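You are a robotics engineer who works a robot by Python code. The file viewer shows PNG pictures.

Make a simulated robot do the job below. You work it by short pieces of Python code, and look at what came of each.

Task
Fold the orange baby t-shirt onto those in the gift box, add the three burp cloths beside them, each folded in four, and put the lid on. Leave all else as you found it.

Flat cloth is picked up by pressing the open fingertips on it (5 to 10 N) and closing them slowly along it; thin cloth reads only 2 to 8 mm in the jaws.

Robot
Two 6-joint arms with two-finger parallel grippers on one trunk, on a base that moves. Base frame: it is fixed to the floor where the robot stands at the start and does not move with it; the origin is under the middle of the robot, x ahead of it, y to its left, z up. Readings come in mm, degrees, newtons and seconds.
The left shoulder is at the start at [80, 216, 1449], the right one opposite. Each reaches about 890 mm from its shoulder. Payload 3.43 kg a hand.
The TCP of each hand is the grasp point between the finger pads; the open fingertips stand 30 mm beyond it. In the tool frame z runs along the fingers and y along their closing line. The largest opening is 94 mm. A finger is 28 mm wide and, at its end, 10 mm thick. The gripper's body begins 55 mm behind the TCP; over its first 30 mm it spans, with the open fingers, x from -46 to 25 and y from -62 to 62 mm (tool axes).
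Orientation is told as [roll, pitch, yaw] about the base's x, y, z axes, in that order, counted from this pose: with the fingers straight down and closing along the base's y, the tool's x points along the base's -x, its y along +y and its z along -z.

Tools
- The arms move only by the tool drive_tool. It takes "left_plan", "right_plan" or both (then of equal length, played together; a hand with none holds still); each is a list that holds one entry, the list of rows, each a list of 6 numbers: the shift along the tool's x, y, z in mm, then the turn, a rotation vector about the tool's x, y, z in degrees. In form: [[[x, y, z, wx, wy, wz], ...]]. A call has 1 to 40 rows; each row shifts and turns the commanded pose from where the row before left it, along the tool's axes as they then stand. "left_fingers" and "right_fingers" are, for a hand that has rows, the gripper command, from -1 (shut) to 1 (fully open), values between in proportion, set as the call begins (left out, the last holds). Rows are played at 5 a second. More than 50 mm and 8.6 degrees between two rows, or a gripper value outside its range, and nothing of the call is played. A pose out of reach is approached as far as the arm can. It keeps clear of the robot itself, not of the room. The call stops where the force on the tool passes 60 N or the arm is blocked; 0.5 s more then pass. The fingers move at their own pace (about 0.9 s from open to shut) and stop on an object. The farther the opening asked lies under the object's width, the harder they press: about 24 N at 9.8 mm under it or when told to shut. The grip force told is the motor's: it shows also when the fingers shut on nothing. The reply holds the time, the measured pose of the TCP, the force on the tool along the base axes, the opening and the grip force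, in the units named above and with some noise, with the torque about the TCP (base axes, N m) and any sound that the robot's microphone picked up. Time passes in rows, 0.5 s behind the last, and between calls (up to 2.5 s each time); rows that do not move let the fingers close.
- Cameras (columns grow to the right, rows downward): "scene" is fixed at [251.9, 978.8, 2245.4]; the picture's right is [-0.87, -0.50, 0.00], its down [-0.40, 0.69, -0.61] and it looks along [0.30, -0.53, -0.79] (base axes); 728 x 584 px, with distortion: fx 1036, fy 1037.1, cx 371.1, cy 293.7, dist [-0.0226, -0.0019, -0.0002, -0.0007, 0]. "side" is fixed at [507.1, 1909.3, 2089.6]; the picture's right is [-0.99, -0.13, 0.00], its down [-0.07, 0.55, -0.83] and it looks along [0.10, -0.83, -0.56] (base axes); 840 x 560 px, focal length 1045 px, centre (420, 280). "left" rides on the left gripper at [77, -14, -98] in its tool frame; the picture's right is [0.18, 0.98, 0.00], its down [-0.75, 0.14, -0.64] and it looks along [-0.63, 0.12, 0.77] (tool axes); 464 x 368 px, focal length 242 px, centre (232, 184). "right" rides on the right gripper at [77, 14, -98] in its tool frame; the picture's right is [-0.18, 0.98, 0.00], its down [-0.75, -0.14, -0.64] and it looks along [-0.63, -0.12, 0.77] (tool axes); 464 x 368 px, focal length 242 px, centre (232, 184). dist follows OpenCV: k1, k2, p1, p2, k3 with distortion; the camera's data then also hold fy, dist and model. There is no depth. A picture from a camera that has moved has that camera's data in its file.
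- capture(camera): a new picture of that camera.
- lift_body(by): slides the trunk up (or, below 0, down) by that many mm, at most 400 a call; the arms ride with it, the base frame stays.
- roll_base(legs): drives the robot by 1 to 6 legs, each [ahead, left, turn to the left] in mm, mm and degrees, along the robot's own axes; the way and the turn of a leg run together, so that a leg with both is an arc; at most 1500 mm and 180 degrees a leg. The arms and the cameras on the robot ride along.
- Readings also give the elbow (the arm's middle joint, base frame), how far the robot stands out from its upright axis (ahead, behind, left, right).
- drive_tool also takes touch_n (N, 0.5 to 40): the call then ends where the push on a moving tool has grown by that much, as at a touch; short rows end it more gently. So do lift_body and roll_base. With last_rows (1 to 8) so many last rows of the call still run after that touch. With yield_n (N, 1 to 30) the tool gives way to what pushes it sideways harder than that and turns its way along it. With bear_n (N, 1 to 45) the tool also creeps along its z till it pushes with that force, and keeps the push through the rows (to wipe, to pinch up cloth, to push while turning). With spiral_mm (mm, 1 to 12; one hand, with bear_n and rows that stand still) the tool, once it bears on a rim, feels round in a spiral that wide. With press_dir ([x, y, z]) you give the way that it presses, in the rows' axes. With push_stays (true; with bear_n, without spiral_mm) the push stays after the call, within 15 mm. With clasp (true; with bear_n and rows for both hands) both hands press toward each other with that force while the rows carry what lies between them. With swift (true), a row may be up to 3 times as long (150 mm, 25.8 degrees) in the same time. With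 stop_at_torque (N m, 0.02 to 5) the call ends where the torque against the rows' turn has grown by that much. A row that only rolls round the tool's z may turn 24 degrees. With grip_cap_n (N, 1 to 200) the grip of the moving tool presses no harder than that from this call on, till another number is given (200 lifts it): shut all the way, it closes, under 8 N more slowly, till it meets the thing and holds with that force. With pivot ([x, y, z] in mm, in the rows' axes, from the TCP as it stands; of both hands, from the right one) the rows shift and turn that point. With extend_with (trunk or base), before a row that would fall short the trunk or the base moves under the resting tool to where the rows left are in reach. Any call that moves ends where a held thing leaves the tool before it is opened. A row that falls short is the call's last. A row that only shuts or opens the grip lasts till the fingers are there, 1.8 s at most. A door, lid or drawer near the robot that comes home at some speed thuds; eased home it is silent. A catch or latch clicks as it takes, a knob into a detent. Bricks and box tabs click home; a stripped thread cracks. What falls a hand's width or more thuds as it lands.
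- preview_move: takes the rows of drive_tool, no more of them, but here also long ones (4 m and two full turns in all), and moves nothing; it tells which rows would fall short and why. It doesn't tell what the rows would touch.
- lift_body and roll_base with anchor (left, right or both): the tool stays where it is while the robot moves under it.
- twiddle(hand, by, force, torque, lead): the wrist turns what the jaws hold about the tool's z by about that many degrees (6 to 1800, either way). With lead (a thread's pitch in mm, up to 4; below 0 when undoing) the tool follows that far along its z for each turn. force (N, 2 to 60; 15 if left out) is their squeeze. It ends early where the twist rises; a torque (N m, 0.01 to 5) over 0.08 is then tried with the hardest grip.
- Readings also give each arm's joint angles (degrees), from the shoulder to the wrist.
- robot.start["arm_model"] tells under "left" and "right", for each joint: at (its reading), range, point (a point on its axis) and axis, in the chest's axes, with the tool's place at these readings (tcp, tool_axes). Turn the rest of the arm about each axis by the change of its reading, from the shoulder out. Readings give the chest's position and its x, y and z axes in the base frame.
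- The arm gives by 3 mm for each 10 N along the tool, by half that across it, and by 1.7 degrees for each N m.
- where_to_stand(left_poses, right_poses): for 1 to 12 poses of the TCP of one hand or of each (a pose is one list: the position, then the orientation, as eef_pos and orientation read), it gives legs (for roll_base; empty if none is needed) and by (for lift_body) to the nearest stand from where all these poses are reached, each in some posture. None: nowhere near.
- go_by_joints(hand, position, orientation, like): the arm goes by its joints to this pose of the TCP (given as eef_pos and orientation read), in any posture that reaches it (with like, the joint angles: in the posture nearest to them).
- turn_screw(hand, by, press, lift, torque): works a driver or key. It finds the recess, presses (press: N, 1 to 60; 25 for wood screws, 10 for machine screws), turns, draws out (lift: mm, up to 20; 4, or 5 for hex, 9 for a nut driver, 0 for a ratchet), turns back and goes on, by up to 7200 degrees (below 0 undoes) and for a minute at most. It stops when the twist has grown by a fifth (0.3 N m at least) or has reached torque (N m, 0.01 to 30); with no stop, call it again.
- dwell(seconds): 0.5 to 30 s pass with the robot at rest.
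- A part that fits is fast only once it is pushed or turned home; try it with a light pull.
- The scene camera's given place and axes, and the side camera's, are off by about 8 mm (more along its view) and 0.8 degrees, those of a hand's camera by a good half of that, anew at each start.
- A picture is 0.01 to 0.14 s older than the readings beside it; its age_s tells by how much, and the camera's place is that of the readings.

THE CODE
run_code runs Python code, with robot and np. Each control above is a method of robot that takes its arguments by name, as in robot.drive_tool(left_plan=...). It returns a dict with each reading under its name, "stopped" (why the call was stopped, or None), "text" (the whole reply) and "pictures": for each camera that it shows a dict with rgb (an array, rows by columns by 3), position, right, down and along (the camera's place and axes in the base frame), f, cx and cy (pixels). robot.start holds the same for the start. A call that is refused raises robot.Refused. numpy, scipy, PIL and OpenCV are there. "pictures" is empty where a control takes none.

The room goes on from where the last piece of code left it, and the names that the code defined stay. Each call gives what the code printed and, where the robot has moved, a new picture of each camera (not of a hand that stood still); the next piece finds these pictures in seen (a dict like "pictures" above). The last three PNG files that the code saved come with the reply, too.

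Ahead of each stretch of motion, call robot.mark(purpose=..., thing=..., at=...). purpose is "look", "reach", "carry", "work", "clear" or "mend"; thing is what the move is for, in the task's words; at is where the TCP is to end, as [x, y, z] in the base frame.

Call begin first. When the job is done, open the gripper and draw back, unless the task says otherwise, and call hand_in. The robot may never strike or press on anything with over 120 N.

Request:
begin()

```text
The code runs in /workdir/runs/start0.
time: 0.0
left_eef_pos: [477.8, 414.4, 935.3]
left_orientation: [0.0, 0.0, -0.1]
left_contact_force: [0.0, 0.0, 0.0]
left_moment: [0.0, 0.0, 0.0]
left_width: 94.0
left_grasp_force: 0.0
left_joint angles: [26.5, 14.5, 0.0, 88.1, -0.1, -102.6, -26.6]
left_elbow: [193.0, 272.0, 1108.0]
right_eef_pos: [457.4, -59.8, 985.6]
right_orientation: [0.1, 0.0, -0.1]
right_contact_force: [0.0, 0.0, 0.0]
right_moment: [0.0, 0.0, 0.0]
right_width: 94.0
right_grasp_force: 0.1
right_joint angles: [-22.4, 10.3, 0.0, 102.9, 0.1, -113.2, 22.5]
right_elbow: [174.0, -177.0, 1099.0]
trunk travel left (down, up): [-781.0, 59.0]
robot x, y, heading: [3.3, -1.6, 0.2]
stands out: [530.0, 330.0, 480.0, 310.0]
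chest position: [0.3, 0.1, 1449.2]
chest axes: [[1.0, 0.0, -0.0002], [0.0, 1.0, -0.0001], [0.0002, 0.0001, 1.0]]
at 0 s; pictures: scene, right, left, side
```

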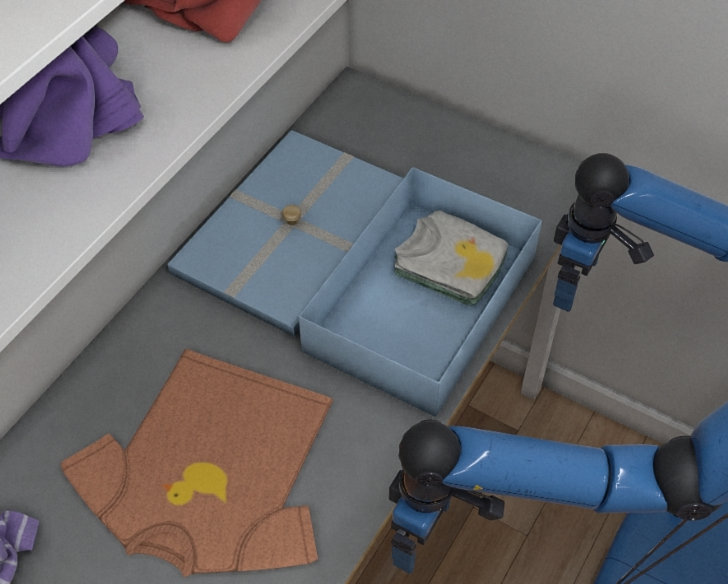

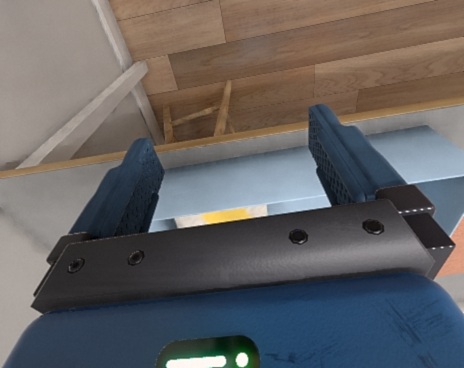

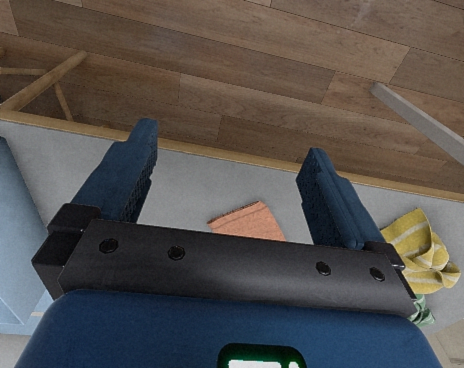

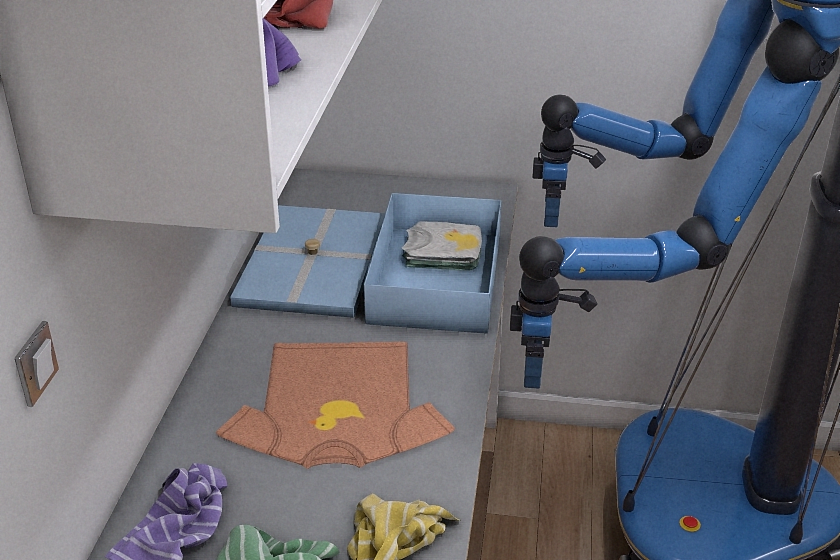

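```python
import numpy as np, cv2, json
from PIL import Image
print(robot.start.keys())
for k,v in robot.start['pictures'].items():
    print(k,{a:(b if a!='rgb' else b.shape) for a,b in v.items()})
print(robot.start['arm_model'])
S=robot.start['pictures']
for k in ['scene','side']:
    im=Image.fromarray(S[k]['rgb']); im=im.resize((im.width*2,im.height*2),Image.LANCZOS); im.save(k+'2.png')
print([m for m in dir(robot) if not m.startswith('_')])
```

```text
dict_keys(['stopped', 'text', 'time', 'left_eef_pos', 'left_orientation', 'left_contact_force', 'left_moment', 'left_width', 'left_grasp_force', 'left_joint angles', 'left_elbow', 'right_eef_pos', 'right_orientation', 'right_contact_force', 'right_moment', 'right_width', 'right_grasp_force', 'right_joint angles', 'right_elbow', 'trunk travel left (down, up)', 'robot x, y, heading', 'stands out', 'chest position', 'chest axes', 'pictures', 'arm_model'])
scene {'position': array([ 251.9,  978.8, 2245.4]), 'right': array([-0.8672, -0.498 ,  0.    ]), 'down': array([-0.3952,  0.6882, -0.6084]), 'along': array([ 0.303 , -0.5276, -0.7936]), 'f': 1036.0, 'cx': 371.1, 'cy': 293.7, 'fy': 1037.1, 'dist': array([-0.0226, -0.0019, -0.0002, -0.0007,  0.    ]), 'model': 'radial', 'age_s': 0.025, 'rgb': (584, 728, 3)}
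right {'position': array([ 380.8,  -45.3, 1083.8]), 'right': array([0.1855, 0.9826, 0.0022]), 'down': array([ 0.7541, -0.1438,  0.6408]), 'along': array([ 0.63  , -0.1172, -0.7677]), 'f': 242.1, 'cx': 232.0, 'cy': 184.0, 'age_s': 0.023, 'rgb': (368, 464, 3)}
left {'position': array([ 400.8,  400.2, 1033.1]), 'right': array([-0.1834,  0.983 ,  0.001 ]), 'down': array([0.755 , 0.1401, 0.6406]), 'along': array([ 0.6296,  0.1182, -0.7678]), 'f': 242.1, 'cx': 232.0, 'cy': 184.0, 'age_s': 0.03, 'rgb': (368, 464, 3)}
side {'position': array([ 507.1, 1909.3, 2089.6]), 'right': array([-0.9921, -0.1254,  0.    ]), 'down': array([-0.0696,  0.5507, -0.8318]), 'along': array([ 0.1043, -0.8252, -0.5551]), 'f': 1045.0, 'cx': 420.0, 'cy': 280.0, 'age_s': 0.024, 'rgb': (560, 840, 3)}
{'left': {'at': [26.53, 14.49, 0.0, 88.06, -0.06, -102.55, -26.6], 'range': [[-107.0, 107.0], [-66.0, 124.0], [0.0, 0.0], [2.0, 147.0], [-164.0, 164.0], [-115.0, 115.0], [-172.0, 172.0]], 'point': [[79.7, 215.5, 102.1], [79.7, 215.5, 0.2], [104.1, 227.7, -105.0], [192.9, 272.1, -341.4], [288.9, 320.0, -355.4], [477.5, 414.1, -308.4], [477.5, 414.2, -378.4]], 'axis': [[-0.0002, -0.0001, 1.0], [0.4467, -0.8947, 0.0], [0.0, 0.0, 0.0], [0.4467, -0.8947, 0.0], [-0.8733, -0.436, -0.2175], [0.4469, -0.8946, -0.001], [0.0003, -0.0009, 1.0]], 'slides': [False, False, False, False, False, False, False], 'tcp': [477.4, 414.3, -513.4], 'tool_axes': [[-1.0, 0.0011, 0.0003], [0.0011, 1.0, 0.0009], [-0.0003, 0.0009, -1.0]]}, 'right': {'at': [-22.37, 10.34, 0.0, 102.92, 0.15, -113.18, 22.52], 'range': [[-107.0, 107.0], [-66.0, 124.0], [0.0, 0.0], [2.0, 147.0], [-164.0, 164.0], [-115.0, 115.0], [-172.0, 172.0]], 'point': [[79.7, -215.7, 102.1], [79.7, -215.7, 0.2], [97.8, -208.3, -106.7], [173.6, -177.1, -349.7], [273.5, -136.0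, -343.5], [456.9, -60.5, -258.2], [456.9, -60.3, -328.2]], 'axis': [[0.0002, 0.0001, -1.0], [0.3807, -0.9247, 0.0], [0.0, 0.0, 0.0], [0.3807, -0.9247, 0.0], [0.8495, 0.3497, 0.3951], [0.3816, -0.9243, -0.0024], [0.0005, 0.0028, -1.0]], 'slides': [False, False, False, False, False, False, False], 'tcp': [457.0, -59.9, -463.2], 'tool_axes': [[-1.0, 0.0015, -0.0005], [0.0015, 1.0, 0.0028], [0.0005, 0.0028, -1.0]]}}
['Refused', 'start']
at 0 s; pictures: scene2.png, side2.png
```

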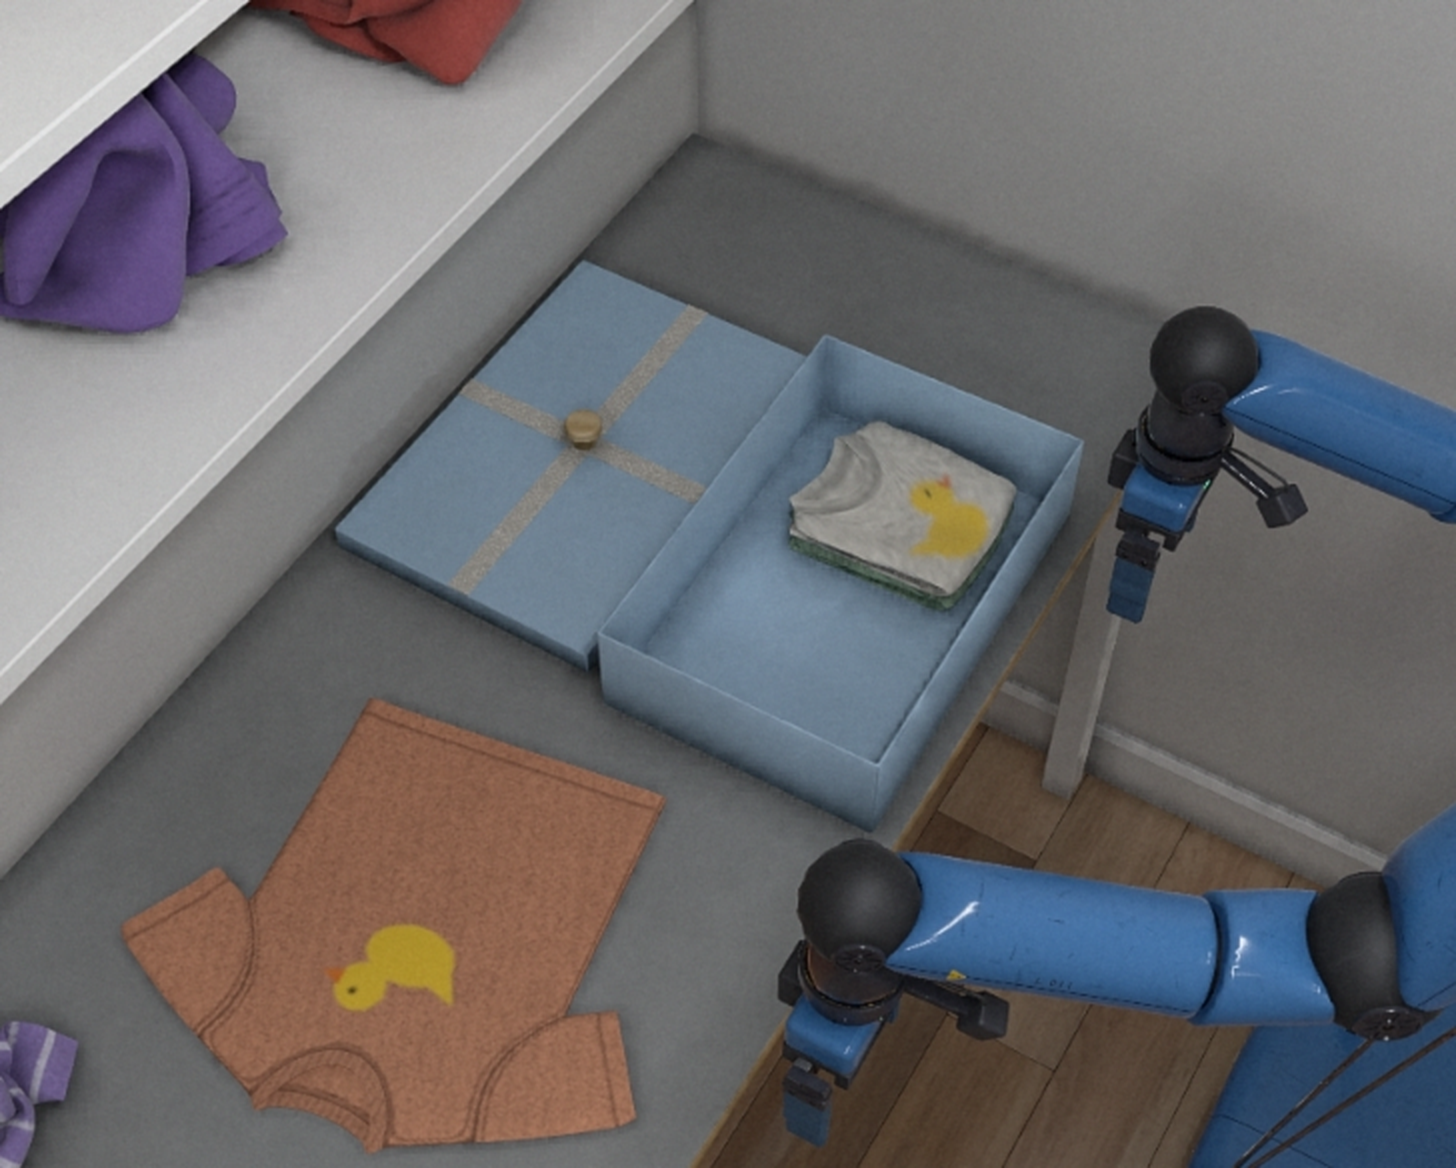

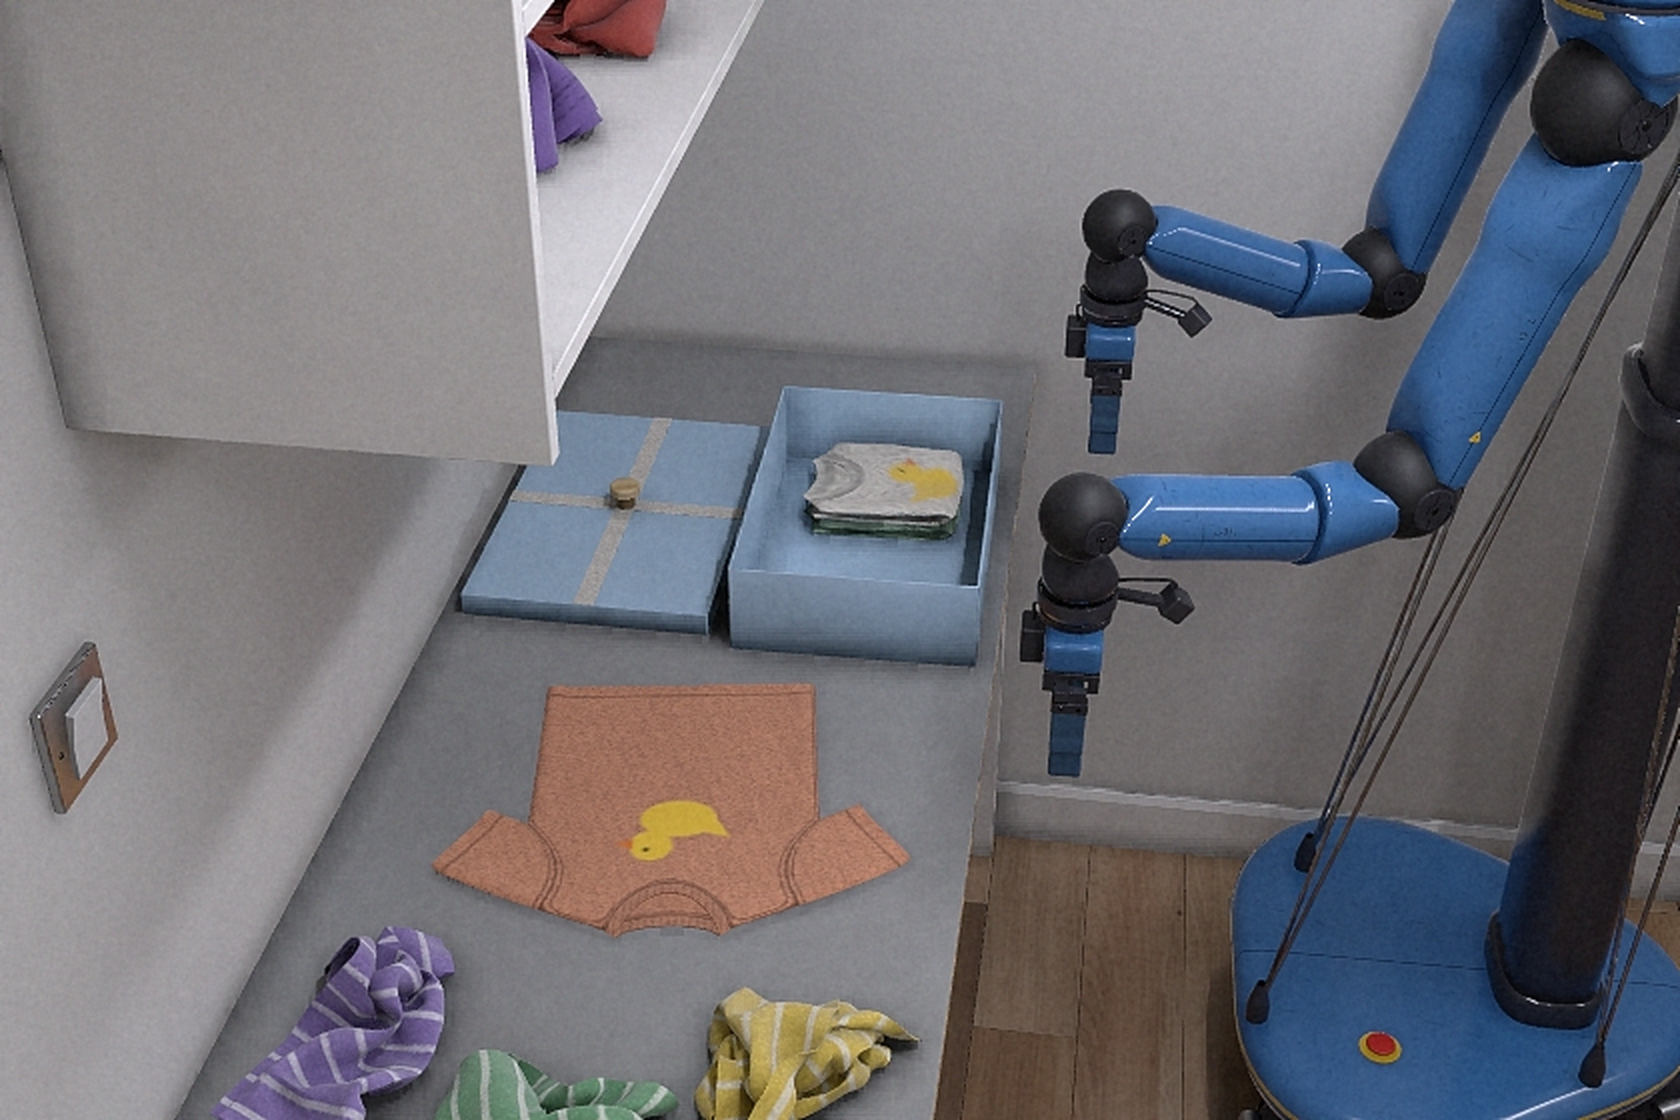

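```python
from scipy.spatial.transform import Rotation as Rot
def ray(c,u,v):
    f=c['f']; fy=c.get('fy',f)
    if 'dist' in c and c['dist'] is not None:
        K=np.array([[f,0,c['cx']],[0,fy,c['cy']],[0,0,1.]])
        x,y=cv2.undistortPoints(np.array([[[u,v]]],float),K,np.array(c['dist'],float))[0,0]
    else: x,y=(u-c['cx'])/f,(v-c['cy'])/fy
    d=np.array(c['along'])+x*np.array(c['right'])+y*np.array(c['down'])
    return np.array(c['position'],float),d/np.linalg.norm(d)
def proj(c,P):
    P=np.atleast_2d(np.array(P,float))-c['position']
    z=P@c['along']; x=P@c['right']/z; y=P@c['down']/z
    if 'dist' in c:
        k1,k2,p1,p2,k3=c['dist']; r2=x*x+y*y; k=1+k1*r2+k2*r2**2+k3*r2**3
        x,y=x*k+2*p1*x*y+p2*(r2+2*x*x), y*k+p1*(r2+2*y*y)+2*p2*x*y
    return np.c_[c['f']*x+c['cx'],c.get('fy',c['f'])*y+c['cy']]
def onz(c,u,v,z):
    o,d=ray(c,u,v); return o+d*(z-o[2])/d[2]
def tri(obs):
    A=np.zeros((3,3));b=np.zeros(3);R=[]
    for c,u,v in obs:
        o,d=ray(c,u,v);M=np.eye(3)-np.outer(d,d);A+=M;b+=M@o;R.append((o,M))
    p=np.linalg.solve(A,b); return p,[round(float(np.linalg.norm(M@(p-o))),1) for o,M in R]
np.set_printoptions(precision=1,suppress=True,linewidth=160)
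F={'box nr':((878,763),(980,587)),'box nl':((600,633),(729,568)),'box fl':((826,336),(784,387)),'box fr':((1083,441),(1002,400)),
'box nr bot':((872,829),(974,664)),'box nl bot':((604,699),(731,647)),
'hem l':((372,699),(550,688)),'hem r':((665,799),(814,684)),'sl l1':((122,927),(433,865)),'sl l2':((219,868),(490,811)),'sl r2':((617,1013),(860,806)),'sl r1':((635,1120),(910,858)),
'eye':((352,990),(646,849)),'neck l':((254,1107),(612,936)),'neck r':((374,1152),(724,935)),
'knob':((582,425),(624,487)),'lid nl':((336,528),(461,595)),'lid nr':((588,656),(708,617)),'stack nr':((950,594),(960,517)),'stack eye':((928,494),(900,470))}
for k,(a,b) in F.items():
    print(k,*tri([(S['scene'],a[0]/2-.25,a[1]/2-.25),(S['side'],b[0]/2-.25,b[1]/2-.25)]))
for h in ['left','right']:
    p=np.array(robot.start[h+'_eef_pos'])
    for k in ['scene','side']:
        print(h,k,proj(S[k],[p+[0,52,-30],p+[0,-52,-30]])*2+.5)
```

```text
box nr [586.2 187.4 912.1] [1.8, 1.8]
box nl [837.3 188.7 913.2] [0.7, 0.7]
box fl [ 837.9 -190.4  912.9] [0.6, 0.6]
box fr [ 585.9 -188.1  915.1] [0.0, 0.0]
box nr bot [587.4 187.  815.4] [0.2, 0.2]
box nl bot [839.8 186.7 814.1] [0.8, 0.8]
hem l [1006.3  285.5  819. ] [0.1, 0.1]
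hem r [743.9 247.8 820.4] [0.1, 0.1]
sl l1 [1047.8  555.1  818.7] [0.3, 0.3]
sl l2 [1016.3  476.1  818.2] [0.2, 0.2]
sl r2 [677.3 425.9 818.8] [1.1, 1.1]
sl r1 [622.9 490.2 816.8] [0.2, 0.2]
eye [862.3 509.2 817.9] [0.2, 0.2]
neck l [869.5 620.3 815.2] [0.2, 0.2]
neck r [774.3 603.6 811.9] [0.3, 0.3]
knob [994.5 -25.8 865.8] [0.2, 0.2]
lid nl [1130.8  163.3  837.9] [0.2, 0.2]
lid nr [865.8 169.  837. ] [0.2, 0.2]
stack nr [622.5 -20.8 861.3] [3.6, 3.6]
stack eye [ 694.1 -115.7  856.3] [0.9, 0.9]
left scene [[ 830.  1139.2]
 [ 900.4 1017. ]]
left side [[1078.4  778.6]
 [1081.9  706.9]]
right scene [[1146.1  619.5]
 [1197.1  529.2]]
right side [[1114.9  457.2]
 [1116.6  408.9]]
at 0 s; pictures: none, as the robot has not moved
```

```python
def topdown(c,z,xr=(500,1200),yr=(-300,1100),s=1.0,grid=True):
    # picture: up=+x, left=+y
    ys=np.arange(yr[1],yr[0],-1/s); xs=np.arange(xr[1],xr[0],-1/s)
    Y,X=np.meshgrid(ys,xs)
    P=np.c_[X.ravel(),Y.ravel(),np.full(X.size,z)]
    uv=proj(c,P); uv[((P-c['position'])@c['along'])<1]=-10
    uv=uv.reshape(*X.shape,2).astype(np.float32)
    im=cv2.remap(c['rgb'],uv[...,0],uv[...,1],cv2.INTER_CUBIC)
    if grid:
        ov=im.copy()
        for x in range(int(np.ceil(xr[0]/50))*50,int(xr[1])+1,50):
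            r=int(round((xr[1]-x)*s)); cv2.line(ov,(0,r),(im.shape[1],r),(255,255,255),1)
        for y in range(int(np.ceil(yr[0]/50))*50,int(yr[1])+1,50):
            r=int(round((yr[1]-y)*s)); cv2.line(ov,(r,0),(r,im.shape[0]),(255,255,255),1)
        im=cv2.addWeighted(im,.8,ov,.2,0)
        st=100 if s<1.5 else 50
        for x in range(int(np.ceil(xr[0]/st))*st,int(xr[1])+1,st):
            cv2.putText(im,str(x),(2,int((xr[1]-x)*s)+4),0,.42,(0,255,255),1)
        for y in range(int(np.ceil(yr[0]/st))*st,int(yr[1])+1,st):
            cv2.putText(im,str(y),(int((yr[1]-y)*s)-14,12),0,.42,(0,255,255),1)
    return im
def save(n,im): Image.fromarray(im).save(n+'.png')
def crop(c,u0,v0,u1,v1,k):
    return cv2.resize(c['rgb'][v0:v1,u0:u1],None,fx=k,fy=k,interpolation=cv2.INTER_CUBIC)
save('td',np.vstack([topdown(S['scene'],817),topdown(S['side'],817)]))
save('c1',crop(S['scene'],40,330,350,584,4))
# shelf: front bottom edge, intersect planes from both cameras
def edgeplane(c,a,b):
    o,d1=ray(c,*a);o,d2=ray(c,*b);n=np.cross(d1,d2);return o,n/np.linalg.norm(n)
o1,n1=edgeplane(S['scene'],(0,352),(346,3)); o2,n2=edgeplane(S['side'],(278,203),(381,3))
for y in [-300,0,300,600]:
    A=np.array([n1,n2,[0,1,0]]);print('shelf edge',np.linalg.solve(A,[n1@o1,n2@o2,y]))
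for z in [1250,1300,1350]: print(z,onz(S['side'],278,231,z),onz(S['side'],33,213,z))
print('table edge',onz(S['scene'],347,583,815),onz(S['scene'],556,255,815),onz(S['side'],466,559,815),onz(S['side'],517,187,815))
print('back',onz(S['scene'],0,440,815),onz(S['scene'],348,68,815),onz(S['side'],88,559,815))
for z in [0,150,250,300]: print('base',z,onz(S['side'],617,470,z),onz(S['side'],690,523,z))
print('leg',onz(S['scene'],530,398,0), 'left cam leg',onz(S['left'],375,88,0),'stool',onz(S['left'],85,55,0),onz(S['right'],228,82,0),onz(S['right'],166,106,0))
```

```text
shelf edge [ 827.6 -300.  1410.7]
shelf edge [ 826.4    0.  1421.4]
shelf edge [ 825.2  300.  1432.2]
shelf edge [ 824.  600. 1443.]
1250 [ 901.4  552.6 1250. ] [1303.9  547.1 1250. ]
1300 [ 877.9  633.4 1300. ] [1256.4  628.3 1300. ]
1350 [ 854.4  714.1 1350. ] [1209.   709.4 1350. ]
table edge [567.6 498.3 815. ] [ 554. -213.  815.] [576.1 788.  815. ] [ 555.9 -437.7  815. ]
back [1160.1  570.1  815. ] [1135.6 -463.1  815. ] [1164.6  862.4  815. ]
base 0 [ 224.9 -305.7    0. ] [  37.5 -127.3    0. ]
base 150 [ 245.2 -146.7  150. ] [ 71.2  18.9 150. ]
base 250 [258.7 -40.7 250. ] [ 93.7 116.3 250. ]
base 300 [265.4  12.3 300. ] [104.9 165.1 300. ]
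leg [ 593.5 -425.9    0. ] left cam leg [ 625.3 1050.9    0. ] stool [ 716.1 -114.9    0. ] [ 703.8 -121.4    0. ] [ 754.9 -421.9    0. ]
at 0 s; pictures: td.png, c1.png
```

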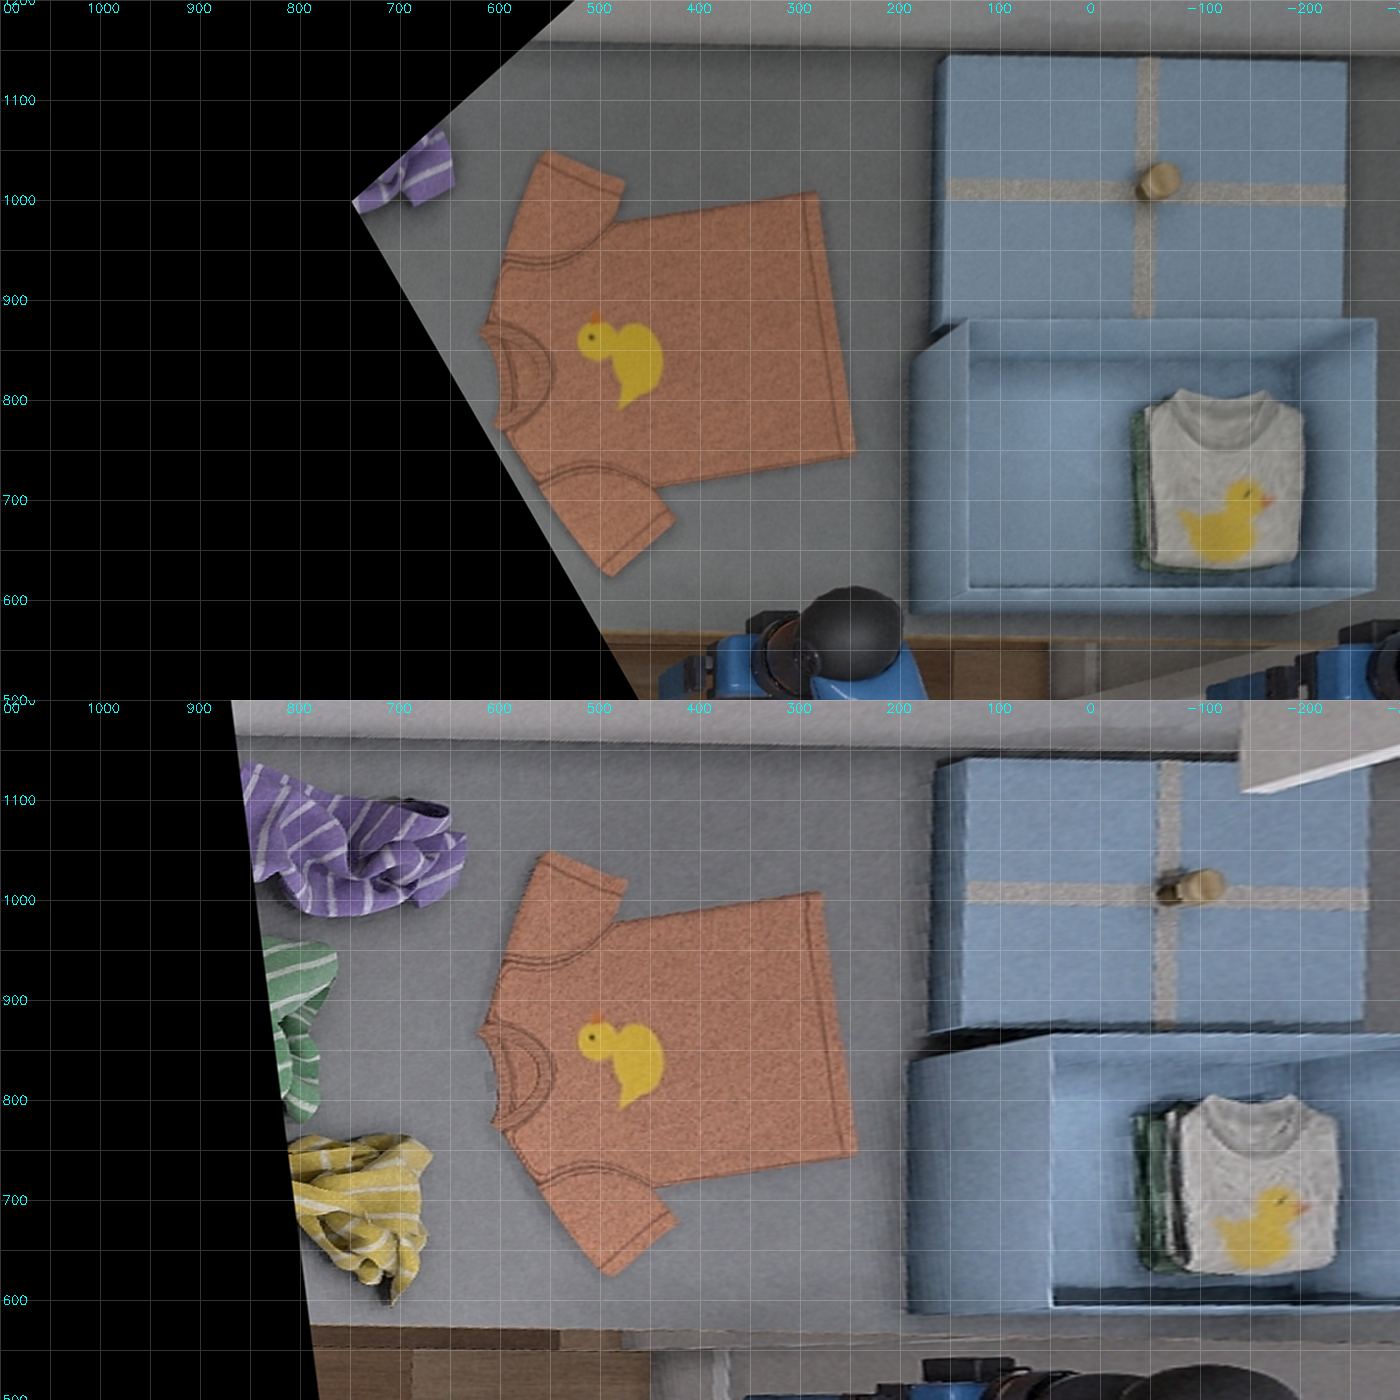

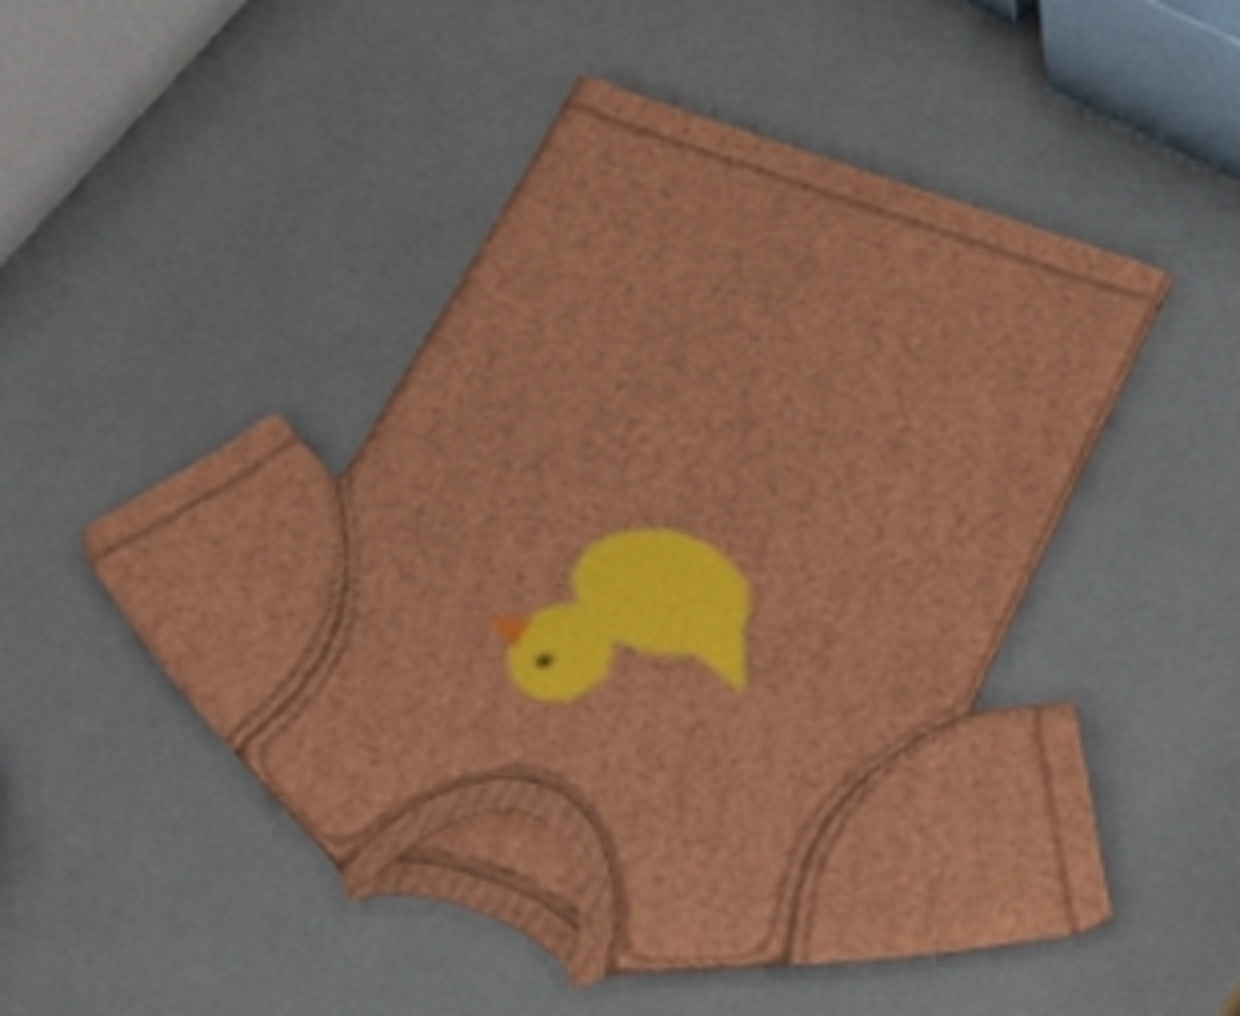

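```python
from scipy.optimize import least_squares
from scipy.interpolate import PchipInterpolator, CubicSpline
R0=np.diag([-1.,1,-1])
def RM(rpy): return Rot.from_euler('xyz',rpy,degrees=True).as_matrix()@R0
def RPY(R): return Rot.from_matrix(R@R0).as_euler('xyz',degrees=True)
def rot(ax,a): return Rot.from_rotvec(np.radians(a)*np.array(ax,float)/np.linalg.norm(ax)).as_matrix()
AM=robot.start['arm_model']
JI=[0,1,3,4,5,6]
def fk(h,q):
    m=AM[h]; R=np.eye(3); t=np.zeros(3); pts=[]
    for j in range(7):
        p=np.array(m['point'][j]); pts.append(R@p+t)
        if j==2: continue
        Rj=rot(m['axis'][j],q[j]-m['at'][j]); t=R@(p-Rj@p)+t; R=R@Rj
    return R@np.array(m['tcp'])+t, R@np.array(m['tool_axes']).T, pts
def ik(h,p,R,chest,q0=None,yaw=0):
    m=AM[h]; C=rot([0,0,1],yaw); p=C.T@(np.array(p,float)-chest); R=C.T@R
    q0=np.array(m['at'] if q0 is None else q0,float)
    lo=np.array([m['range'][j][0] for j in JI]);hi=np.array([m['range'][j][1] for j in JI])
    def full(x): q=np.zeros(7);q[JI]=x;return q
    def f(x):
        a,b,_=fk(h,full(x)); return np.r_[a-p,Rot.from_matrix(b@R.T).as_rotvec()*300]
    s=least_squares(f,np.clip(q0[JI],lo+.1,hi-.1),bounds=(lo,hi),xtol=1e-5,ftol=1e-5)
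    q=full(s.x); return q,np.linalg.norm(s.fun),C@fk(h,q)[2][3]+chest
last=robot.start
LOG=[]
def pose(h): return np.array(last[h+'_eef_pos'],float),RM(last[h+'_orientation'])
def brief(r):
    print('t',r['time'],'stopped',r['stopped'],'chest',np.array(r['chest position']))
    for h in ['left','right']:
        print(' ',h,np.array(r[h+'_eef_pos']),np.array(r[h+'_orientation']),'F',np.array(r[h+'_contact_force']),'w',r[h+'_width'],'g',r[h+'_grasp_force'],'q',np.round(r[h+'_joint angles']))
    ex=[l for l in r['text'].split('\n') if not l.startswith(('time','left_','right_','trunk travel','robot x','stands out','chest '))]
    if ex: print('  ',' | '.join(ex))
def done(r,quiet=False):
    global last
    last=r; LOG.append(r)
    if not quiet: brief(r)
    return r
def mkrows(P,Rs):
    rows=[]
    for i in range(1,len(P)):
        rows.append([float(v) for v in np.r_[Rs[i-1].T@(P[i]-P[i-1]),np.degrees(Rot.from_matrix(Rs[i-1].T@Rs[i]).as_rotvec())]])
    return rows
def plan(W,step=35,astep=7,ease=True,n=None,start=None):
    """W: hand -> list of (pos,R or None); equal counts. smooth path through the waypoints"""
    K={}
    for h,w in W.items():
        p,R=pose(h) if start is None else start[h]; ps=[p];Rs=[R]
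        for a,b in w:
            ps.append(ps[-1] if a is None else np.array(a,float)); Rs.append(Rs[-1] if b is None else b)
        K[h]=(np.array(ps),Rs)
    m=len(ps); T=[0]
    for i in range(1,m):
        T.append(T[-1]+max(0.05,max(max(np.linalg.norm(K[h][0][i]-K[h][0][i-1])/step,np.degrees(Rot.from_matrix(K[h][1][i]@K[h][1][i-1].T).magnitude())/astep) for h in K)))
    T=np.array(T)
    N=n or int(np.ceil(T[-1]+(1.5 if ease else 0)))
    while True:
        v=np.ones(N)
        if ease and N>=4: v[0]=v[-1]=.45; v[1]=v[-2]=.8
        ts=np.r_[0,np.cumsum(v)]/v.sum()*T[-1]
        out={};ok=True
        for h,(ps,Rs) in K.items():
            P=PchipInterpolator(T,ps)(ts)
            qs=[Rot.from_matrix(R).as_quat() for R in Rs]
            for i in range(1,m):
                if qs[i]@qs[i-1]<0: qs[i]=-qs[i]
            Q=Rot.from_quat(PchipInterpolator(T,np.array(qs))(ts)).as_matrix()
            rows=mkrows(P,Q); a=np.array(rows)
            if np.linalg.norm(a[:,:3],axis=1).max()>49.5 or np.linalg.norm(a[:,3:],axis=1).max()>8.5: ok=False
            out[h]=(rows,P,Q)
        if ok: return out
        N+=1
def check(pl,chest=None,verbose=False):
    chest=np.array(last['chest position'] if chest is None else chest,float); ax=np.array(last['chest axes'])[0]; yaw=np.degrees(np.arctan2(ax[1],ax[0]))
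    for h,(rows,P,Q) in pl.items():
        q=last[h+'_joint angles']; E=[];Z=[];QQ=[]
        for p,R in zip(P,Q):
            q,e,el=ik(h,p,R,chest,q,yaw);E.append(e);Z.append(el);QQ.append(q)
        QQ=np.array(QQ)
        print(h,'rows',len(rows),'max err %.1f at %d'%(max(E),np.argmax(E)),'lowest elbow',Z[int(np.argmin([z[2] for z in Z]))],'q min',QQ.min(0).round(),'max',QQ.max(0).round())
        if verbose:
            for p,e,q in zip(P,E,QQ): print('   ',p,round(e,1),q.round())
def fcmd(w): return float(np.clip(w/47-1,-1,1))
def run(pl,lw=None,rw=None,hold=0,quiet=False,**kw):
    N=len(next(iter(pl.values()))[0])+hold
    for i0 in range(0,N,40):
        a={}
        for h,(rows,_,_) in pl.items():
            a[h+'_plan']=[(rows+[[0.]*6]*hold)[i0:i0+40]]
        if lw is not None: a['left_fingers']=fcmd(lw)
        if rw is not None: a['right_fingers']=fcmd(rw)
        r=done(robot.drive_tool(**a,**kw),quiet or i0+40<N)
        if r['stopped']:
            if quiet or i0+40<N: brief(r)
            break
    return r
def still(hs,n=1): return {h:([[0.]*6]*n,None,None) for h in hs}
def prev(pl):
    r=robot.preview_move(**{h+'_plan':[v[0][:40]] for h,v in pl.items()}); print(r['text'])
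for h in ['left','right']:
    p,R=pose(h); print(ik(h,p,R,np.array(last['chest position'])))
save('h',np.vstack([crop(S['left'],0,0,464,300,3),crop(S['right'],0,0,464,260,3)]))
save('g',np.hstack([crop(S['scene'],375,484,445,584,6),crop(S['scene'],540,220,610,320,6),crop(S['side'],500,300,570,400,6),crop(S['side'],520,140,590,240,6)]))
```

```text
(array([  26.5,   14.5,    0. ,   88. ,   -0. , -102.5,  -26.6]), np.float64(1.1382156191003123e-08), array([ 193.2,  272.3, 1107.8]))
(array([ -22.4,   10.4,    0. ,  102.8,    0.1, -113.1,   22.5]), np.float64(3.428304000826762e-08), array([ 174. , -176.9, 1099.5]))
at 0 s; pictures: h.png, g.png
```

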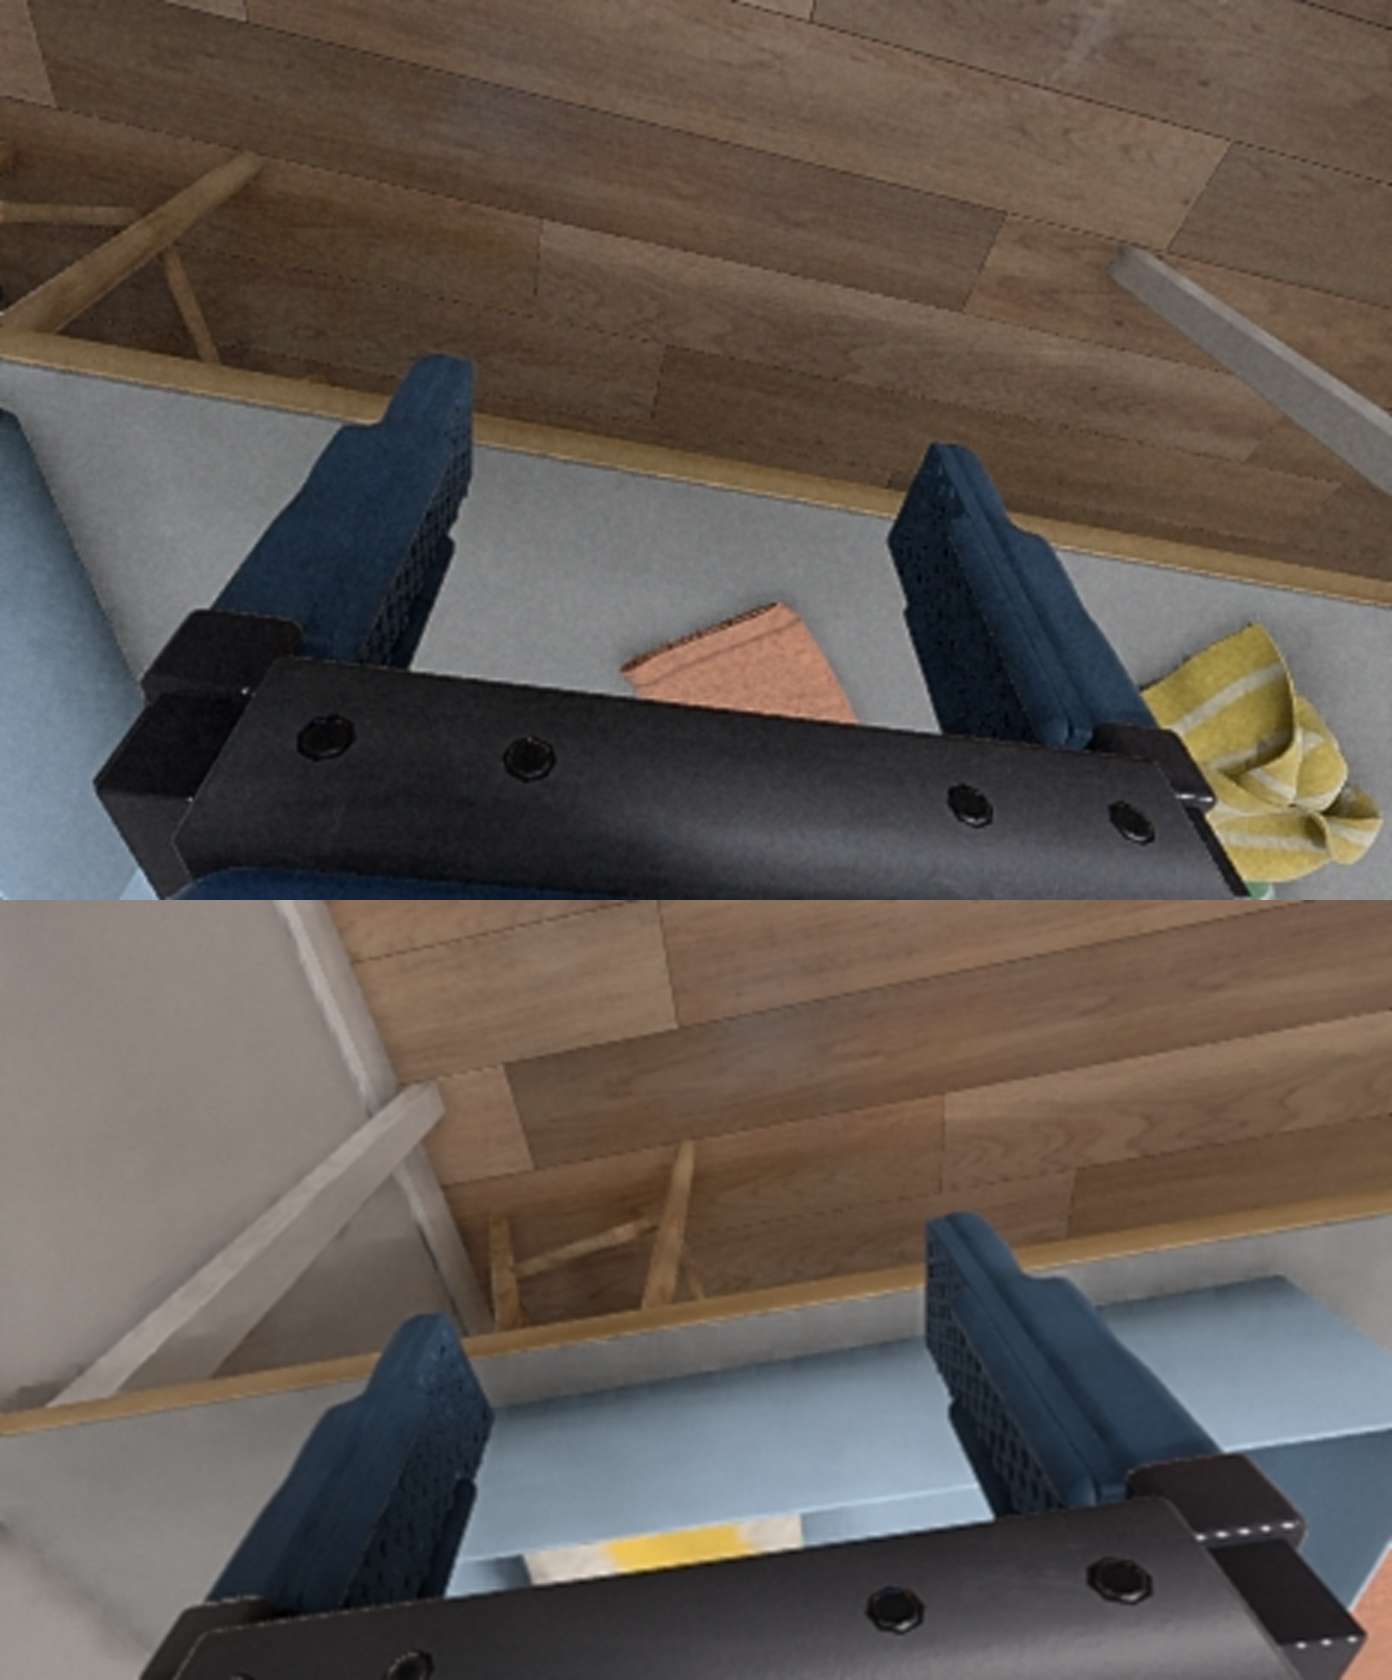

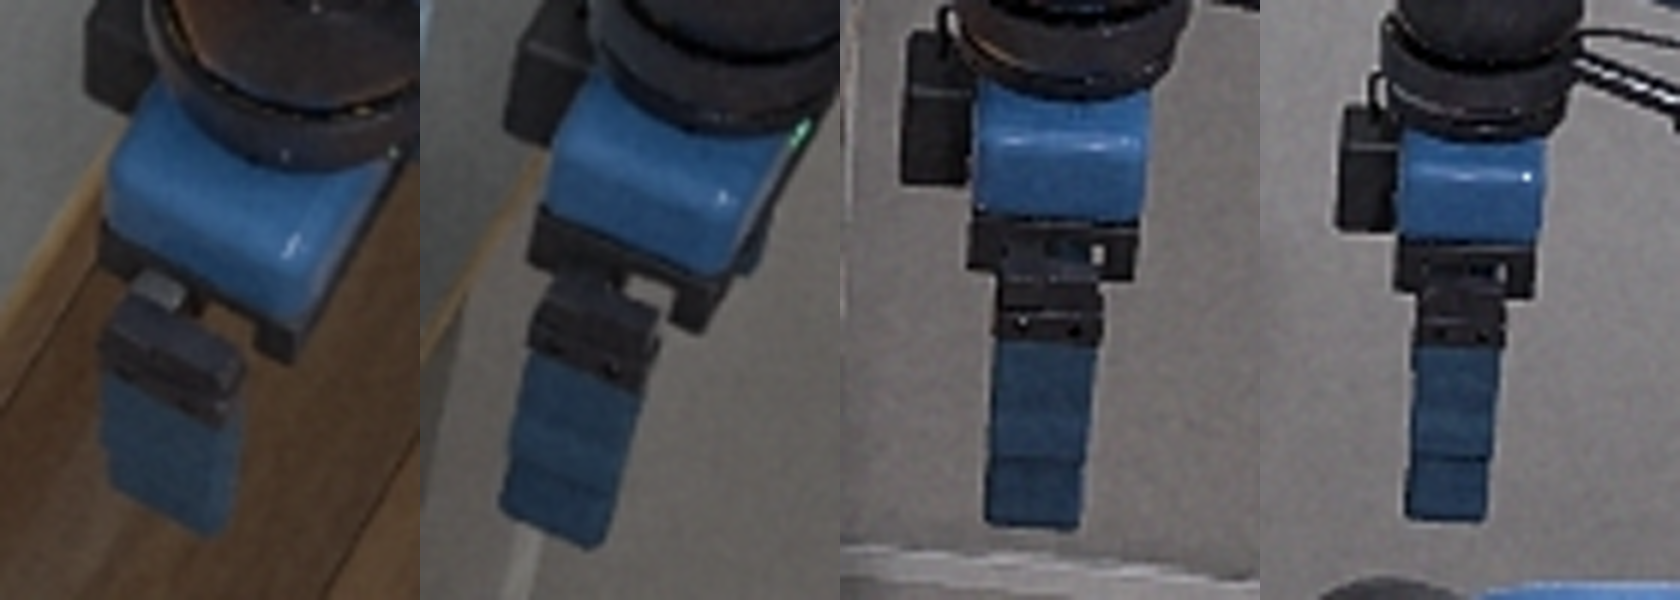

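```python
CAL={k:np.zeros(6) for k in ['scene','side','left','right']}
def fix(c,k,par=None):
    par=CAL[k] if par is None else par
    B=np.array([c['right'],c['down'],c['along']],float).T
    U,_,Vt=np.linalg.svd(B); B=U@Vt
    d=dict(c); d['position']=np.array(c['position'])+B@par[3:]
    B=B@Rot.from_rotvec(np.radians(par[:3])).as_matrix()
    d['right'],d['down'],d['along']=B.T
    return d
OBS=[]   # (camname, picture, point name or xyz, u, v, sigma)
def px(x,y,k,u0=0,v0=0): return u0+(x+.5)/k-.5, v0+(y+.5)/k-.5
for k,(a,b) in F.items():
    if k in ('knob','stack nr','neck r'): continue
    OBS.append(('scene',S['scene'],k,*px(*a,2),.7)); OBS.append(('side',S['side'],k,*px(*b,2),.7))
def tp(r,h,v): return np.array(r[h+'_eef_pos'])+RM(r[h+'_orientation'])@np.array(v,float)
s0=robot.start
OBS+=[('scene',S['scene'],tp(s0,'left',[0,55,30]),402.0,569.7,.8),('scene',S['scene'],tp(s0,'right',[0,55,30]),560.8,308.2,.8),
('side',S['side'],tp(s0,'left',[0,55,30]),531.5,387.5,.8),('side',S['side'],tp(s0,'right',[0,55,30]),550.5,226.3,.8),
('left',S['left'],'sl r2',207.2,222.2,1),('left',S['left'],'sl r1',259.5,200.5,1),('left',S['left'],'box nr bot',2.2,136.5,2),('right',S['right'],'box nr bot',427.2,125.2,1),
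('left',S['left'],tp(s0,'left',[13,-47,29]),*px(472,362,3),2),('left',S['left'],tp(s0,'left',[13,47,29]),*px(935,445,3),2),
('right',S['right'],tp(s0,'right',[13,-47,29]),*px(443,415,3),2),('right',S['right'],tp(s0,'right',[13,47,29]),*px(927,322,3),2)]
LEVEL=[(['hem l','hem r','sl l1','sl l2','sl r1','sl r2','eye','neck l'],None),(['box nr','box nl','box fl','box fr'],None),(['lid nl','lid nr'],None)]
PT={}
def bundle(show=True):
    names=sorted({o[2] for o in OBS if isinstance(o[2],str)}); cams=list(CAL)
    for n in names:
        if n not in PT: PT[n]=tri([(fix(o[1],o[0]),o[3],o[4]) for o in OBS if isinstance(o[2],str) and o[2]==n])[0]
    def un(x): return {k:x[6*i:6*i+6] for i,k in enumerate(cams)},{n:x[24+3*i:27+3*i] for i,n in enumerate(names)}
    def f(x,only=False):
        C,P=un(x); r=[]; cache={}
        for k,c,n,u,v,s in OBS:
            if id(c) not in cache: cache[id(c)]=fix(c,k,C[k])
            r+=list((proj(cache[id(c)],P[n] if isinstance(n,str) else n)[0]-[u,v])/s)
        if only: return np.array(r).reshape(-1,2)
        for k in cams:
            a=1 if k in('scene','side') else .55
            r+=list(C[k]/(a*np.array([.5,.5,.5,4,4,7])))
        for g,z0 in LEVEL:
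            z=np.array([P[n][2] for n in g]); r+=list((z-(z.mean() if z0 is None else z0))/.8)
        return np.array(r)
    s=least_squares(f,np.r_[np.concatenate([CAL[k] for k in cams]),np.concatenate([PT[n] for n in names])],loss='soft_l1',f_scale=1.5)
    C,P=un(s.x); CAL.update(C); PT.update(P)
    if show:
        for k in cams: print(k,np.round(CAL[k],2).tolist())
        for n in names: print(n,PT[n],end='; ')
        e=f(s.x,True); print('\nrms',np.sqrt((e**2).mean()),[(o[0],o[2],e[i]) for i,o in enumerate(OBS) if np.abs(e[i]).max()>2])
bundle()
def TR(yaw,tilt=0,side=0):
    # tilt>0: fingers point forward(+x); side>0: fingers point to the left(+y)
    return rot([1,0,0],side)@rot([0,1,0],-tilt)@rot([0,0,1],yaw)@R0
for bx in [240,300]:
  for H in [1400,1450,1500]:
    s=''
    for (x,z) in [(620,845),(640,1150),(700,1150),(800,845),(930,860),(1000,860)]:
        ok=[t for t in range(-10,71,10) if ik('left',[x,560,z],TR(-85,t),np.array([bx,400,H]))[1]<1]
        s+=' (%d,%d):%s'%(x,z,(min(ok),max(ok)) if ok else None)
    print(bx,H,s)
```

```text
scene [-0.15, 0.56, 0.01, 2.3, -0.52, 3.41]
side [-0.17, 0.38, -0.06, 0.23, -0.11, 5.16]
left [0.08, 0.01, -0.15, -0.61, -1.06, -5.17]
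right [-0.27, -0.12, 0.29, 1.31, 2.54, 2.14]
box fl [ 824.1 -209.   895.9]; box fr [ 571.  -209.3  896. ]; box nl [825.7 173.1 896. ]; box nl bot [827.8 171.  796.3]; box nr [573.5 172.4 896. ]; box nr bot [572.5 174.1 799.9]; eye [851.7 496.5 801.2]; hem l [995.5 270.4 801.1]; hem r [731.8 231.8 801.3]; lid nl [1120.6  146.2  819. ]; lid nr [854.  152.9 819. ]; neck l [858.8 609.5 801. ]; sl l1 [1038.6  541.9  801.2]; sl l2 [1006.2  462.7  801.1]; sl r1 [610.7 477.9 800.9]; sl r2 [665.8 412.7 801.4]; stack eye [ 679.7 -135.1  837.5]; 
rms 0.4241068473600595 []
240 1400  (620,845):(-10, 70) (640,1150):None (700,1150):(40, 40) (800,845):(-10, 70) (930,860):(10, 70) (1000,860):(30, 70)
240 1450  (620,845):(-10, 70) (640,1150):(70, 70) (700,1150):(30, 70) (800,845):(-10, 70) (930,860):(20, 70) (1000,860):None
240 1500  (620,845):(-10, 70) (640,1150):(30, 70) (700,1150):(30, 70) (800,845):(0, 70) (930,860):(40, 50) (1000,860):None
300 1400  (620,845):(-10, 70) (640,1150):None (700,1150):None (800,845):(-10, 70) (930,860):(-10, 70) (1000,860):(10, 70)
300 1450  (620,845):(-10, 70) (640,1150):None (700,1150):(70, 70) (800,845):(-10, 70) (930,860):(0, 70) (1000,860):(20, 70)
300 1500  (620,845):(-10, 70) (640,1150):(60, 70) (700,1150):(30, 70) (800,845):(-10, 70) (930,860):(10, 70) (1000,860):None
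at 0 s; pictures: none, as the robot has not moved
```

```python
robot.mark(purpose='reach',thing='orange baby t-shirt',at=[715,330,985])
r=done(robot.roll_base(legs=[[257,392,0]]))
print(r['robot x, y, heading'],r['stands out'],r['pictures'].keys())
def cams(names=('scene','side','left','right')):
    out={}
    for k in names:
        r=robot.capture(camera=k); out[k]=r['pictures'][k]
    return out
```

```text
t 3.4 stopped None chest [ 258.1  397.2 1449.2]
  left [733.9 812.5 934.6] [0.  0.1 0.1] F [-1.   0.9  1.4] w 94.0 g 0.0 q [  26.   14.    0.   88.   -0. -103.  -27.]
  right [715.2 338.5 984.9] [0.1 0.  0.1] F [-1.6  0.3 -1. ] w 94.0 g 0.0 q [ -22.   10.    0.  103.    0. -113.   22.]
[254.5, 395.9, 0.1] [530.0, 410.0, 480.0, 350.0] dict_keys([])
at 3 s; pictures: scene, right, left, side
```

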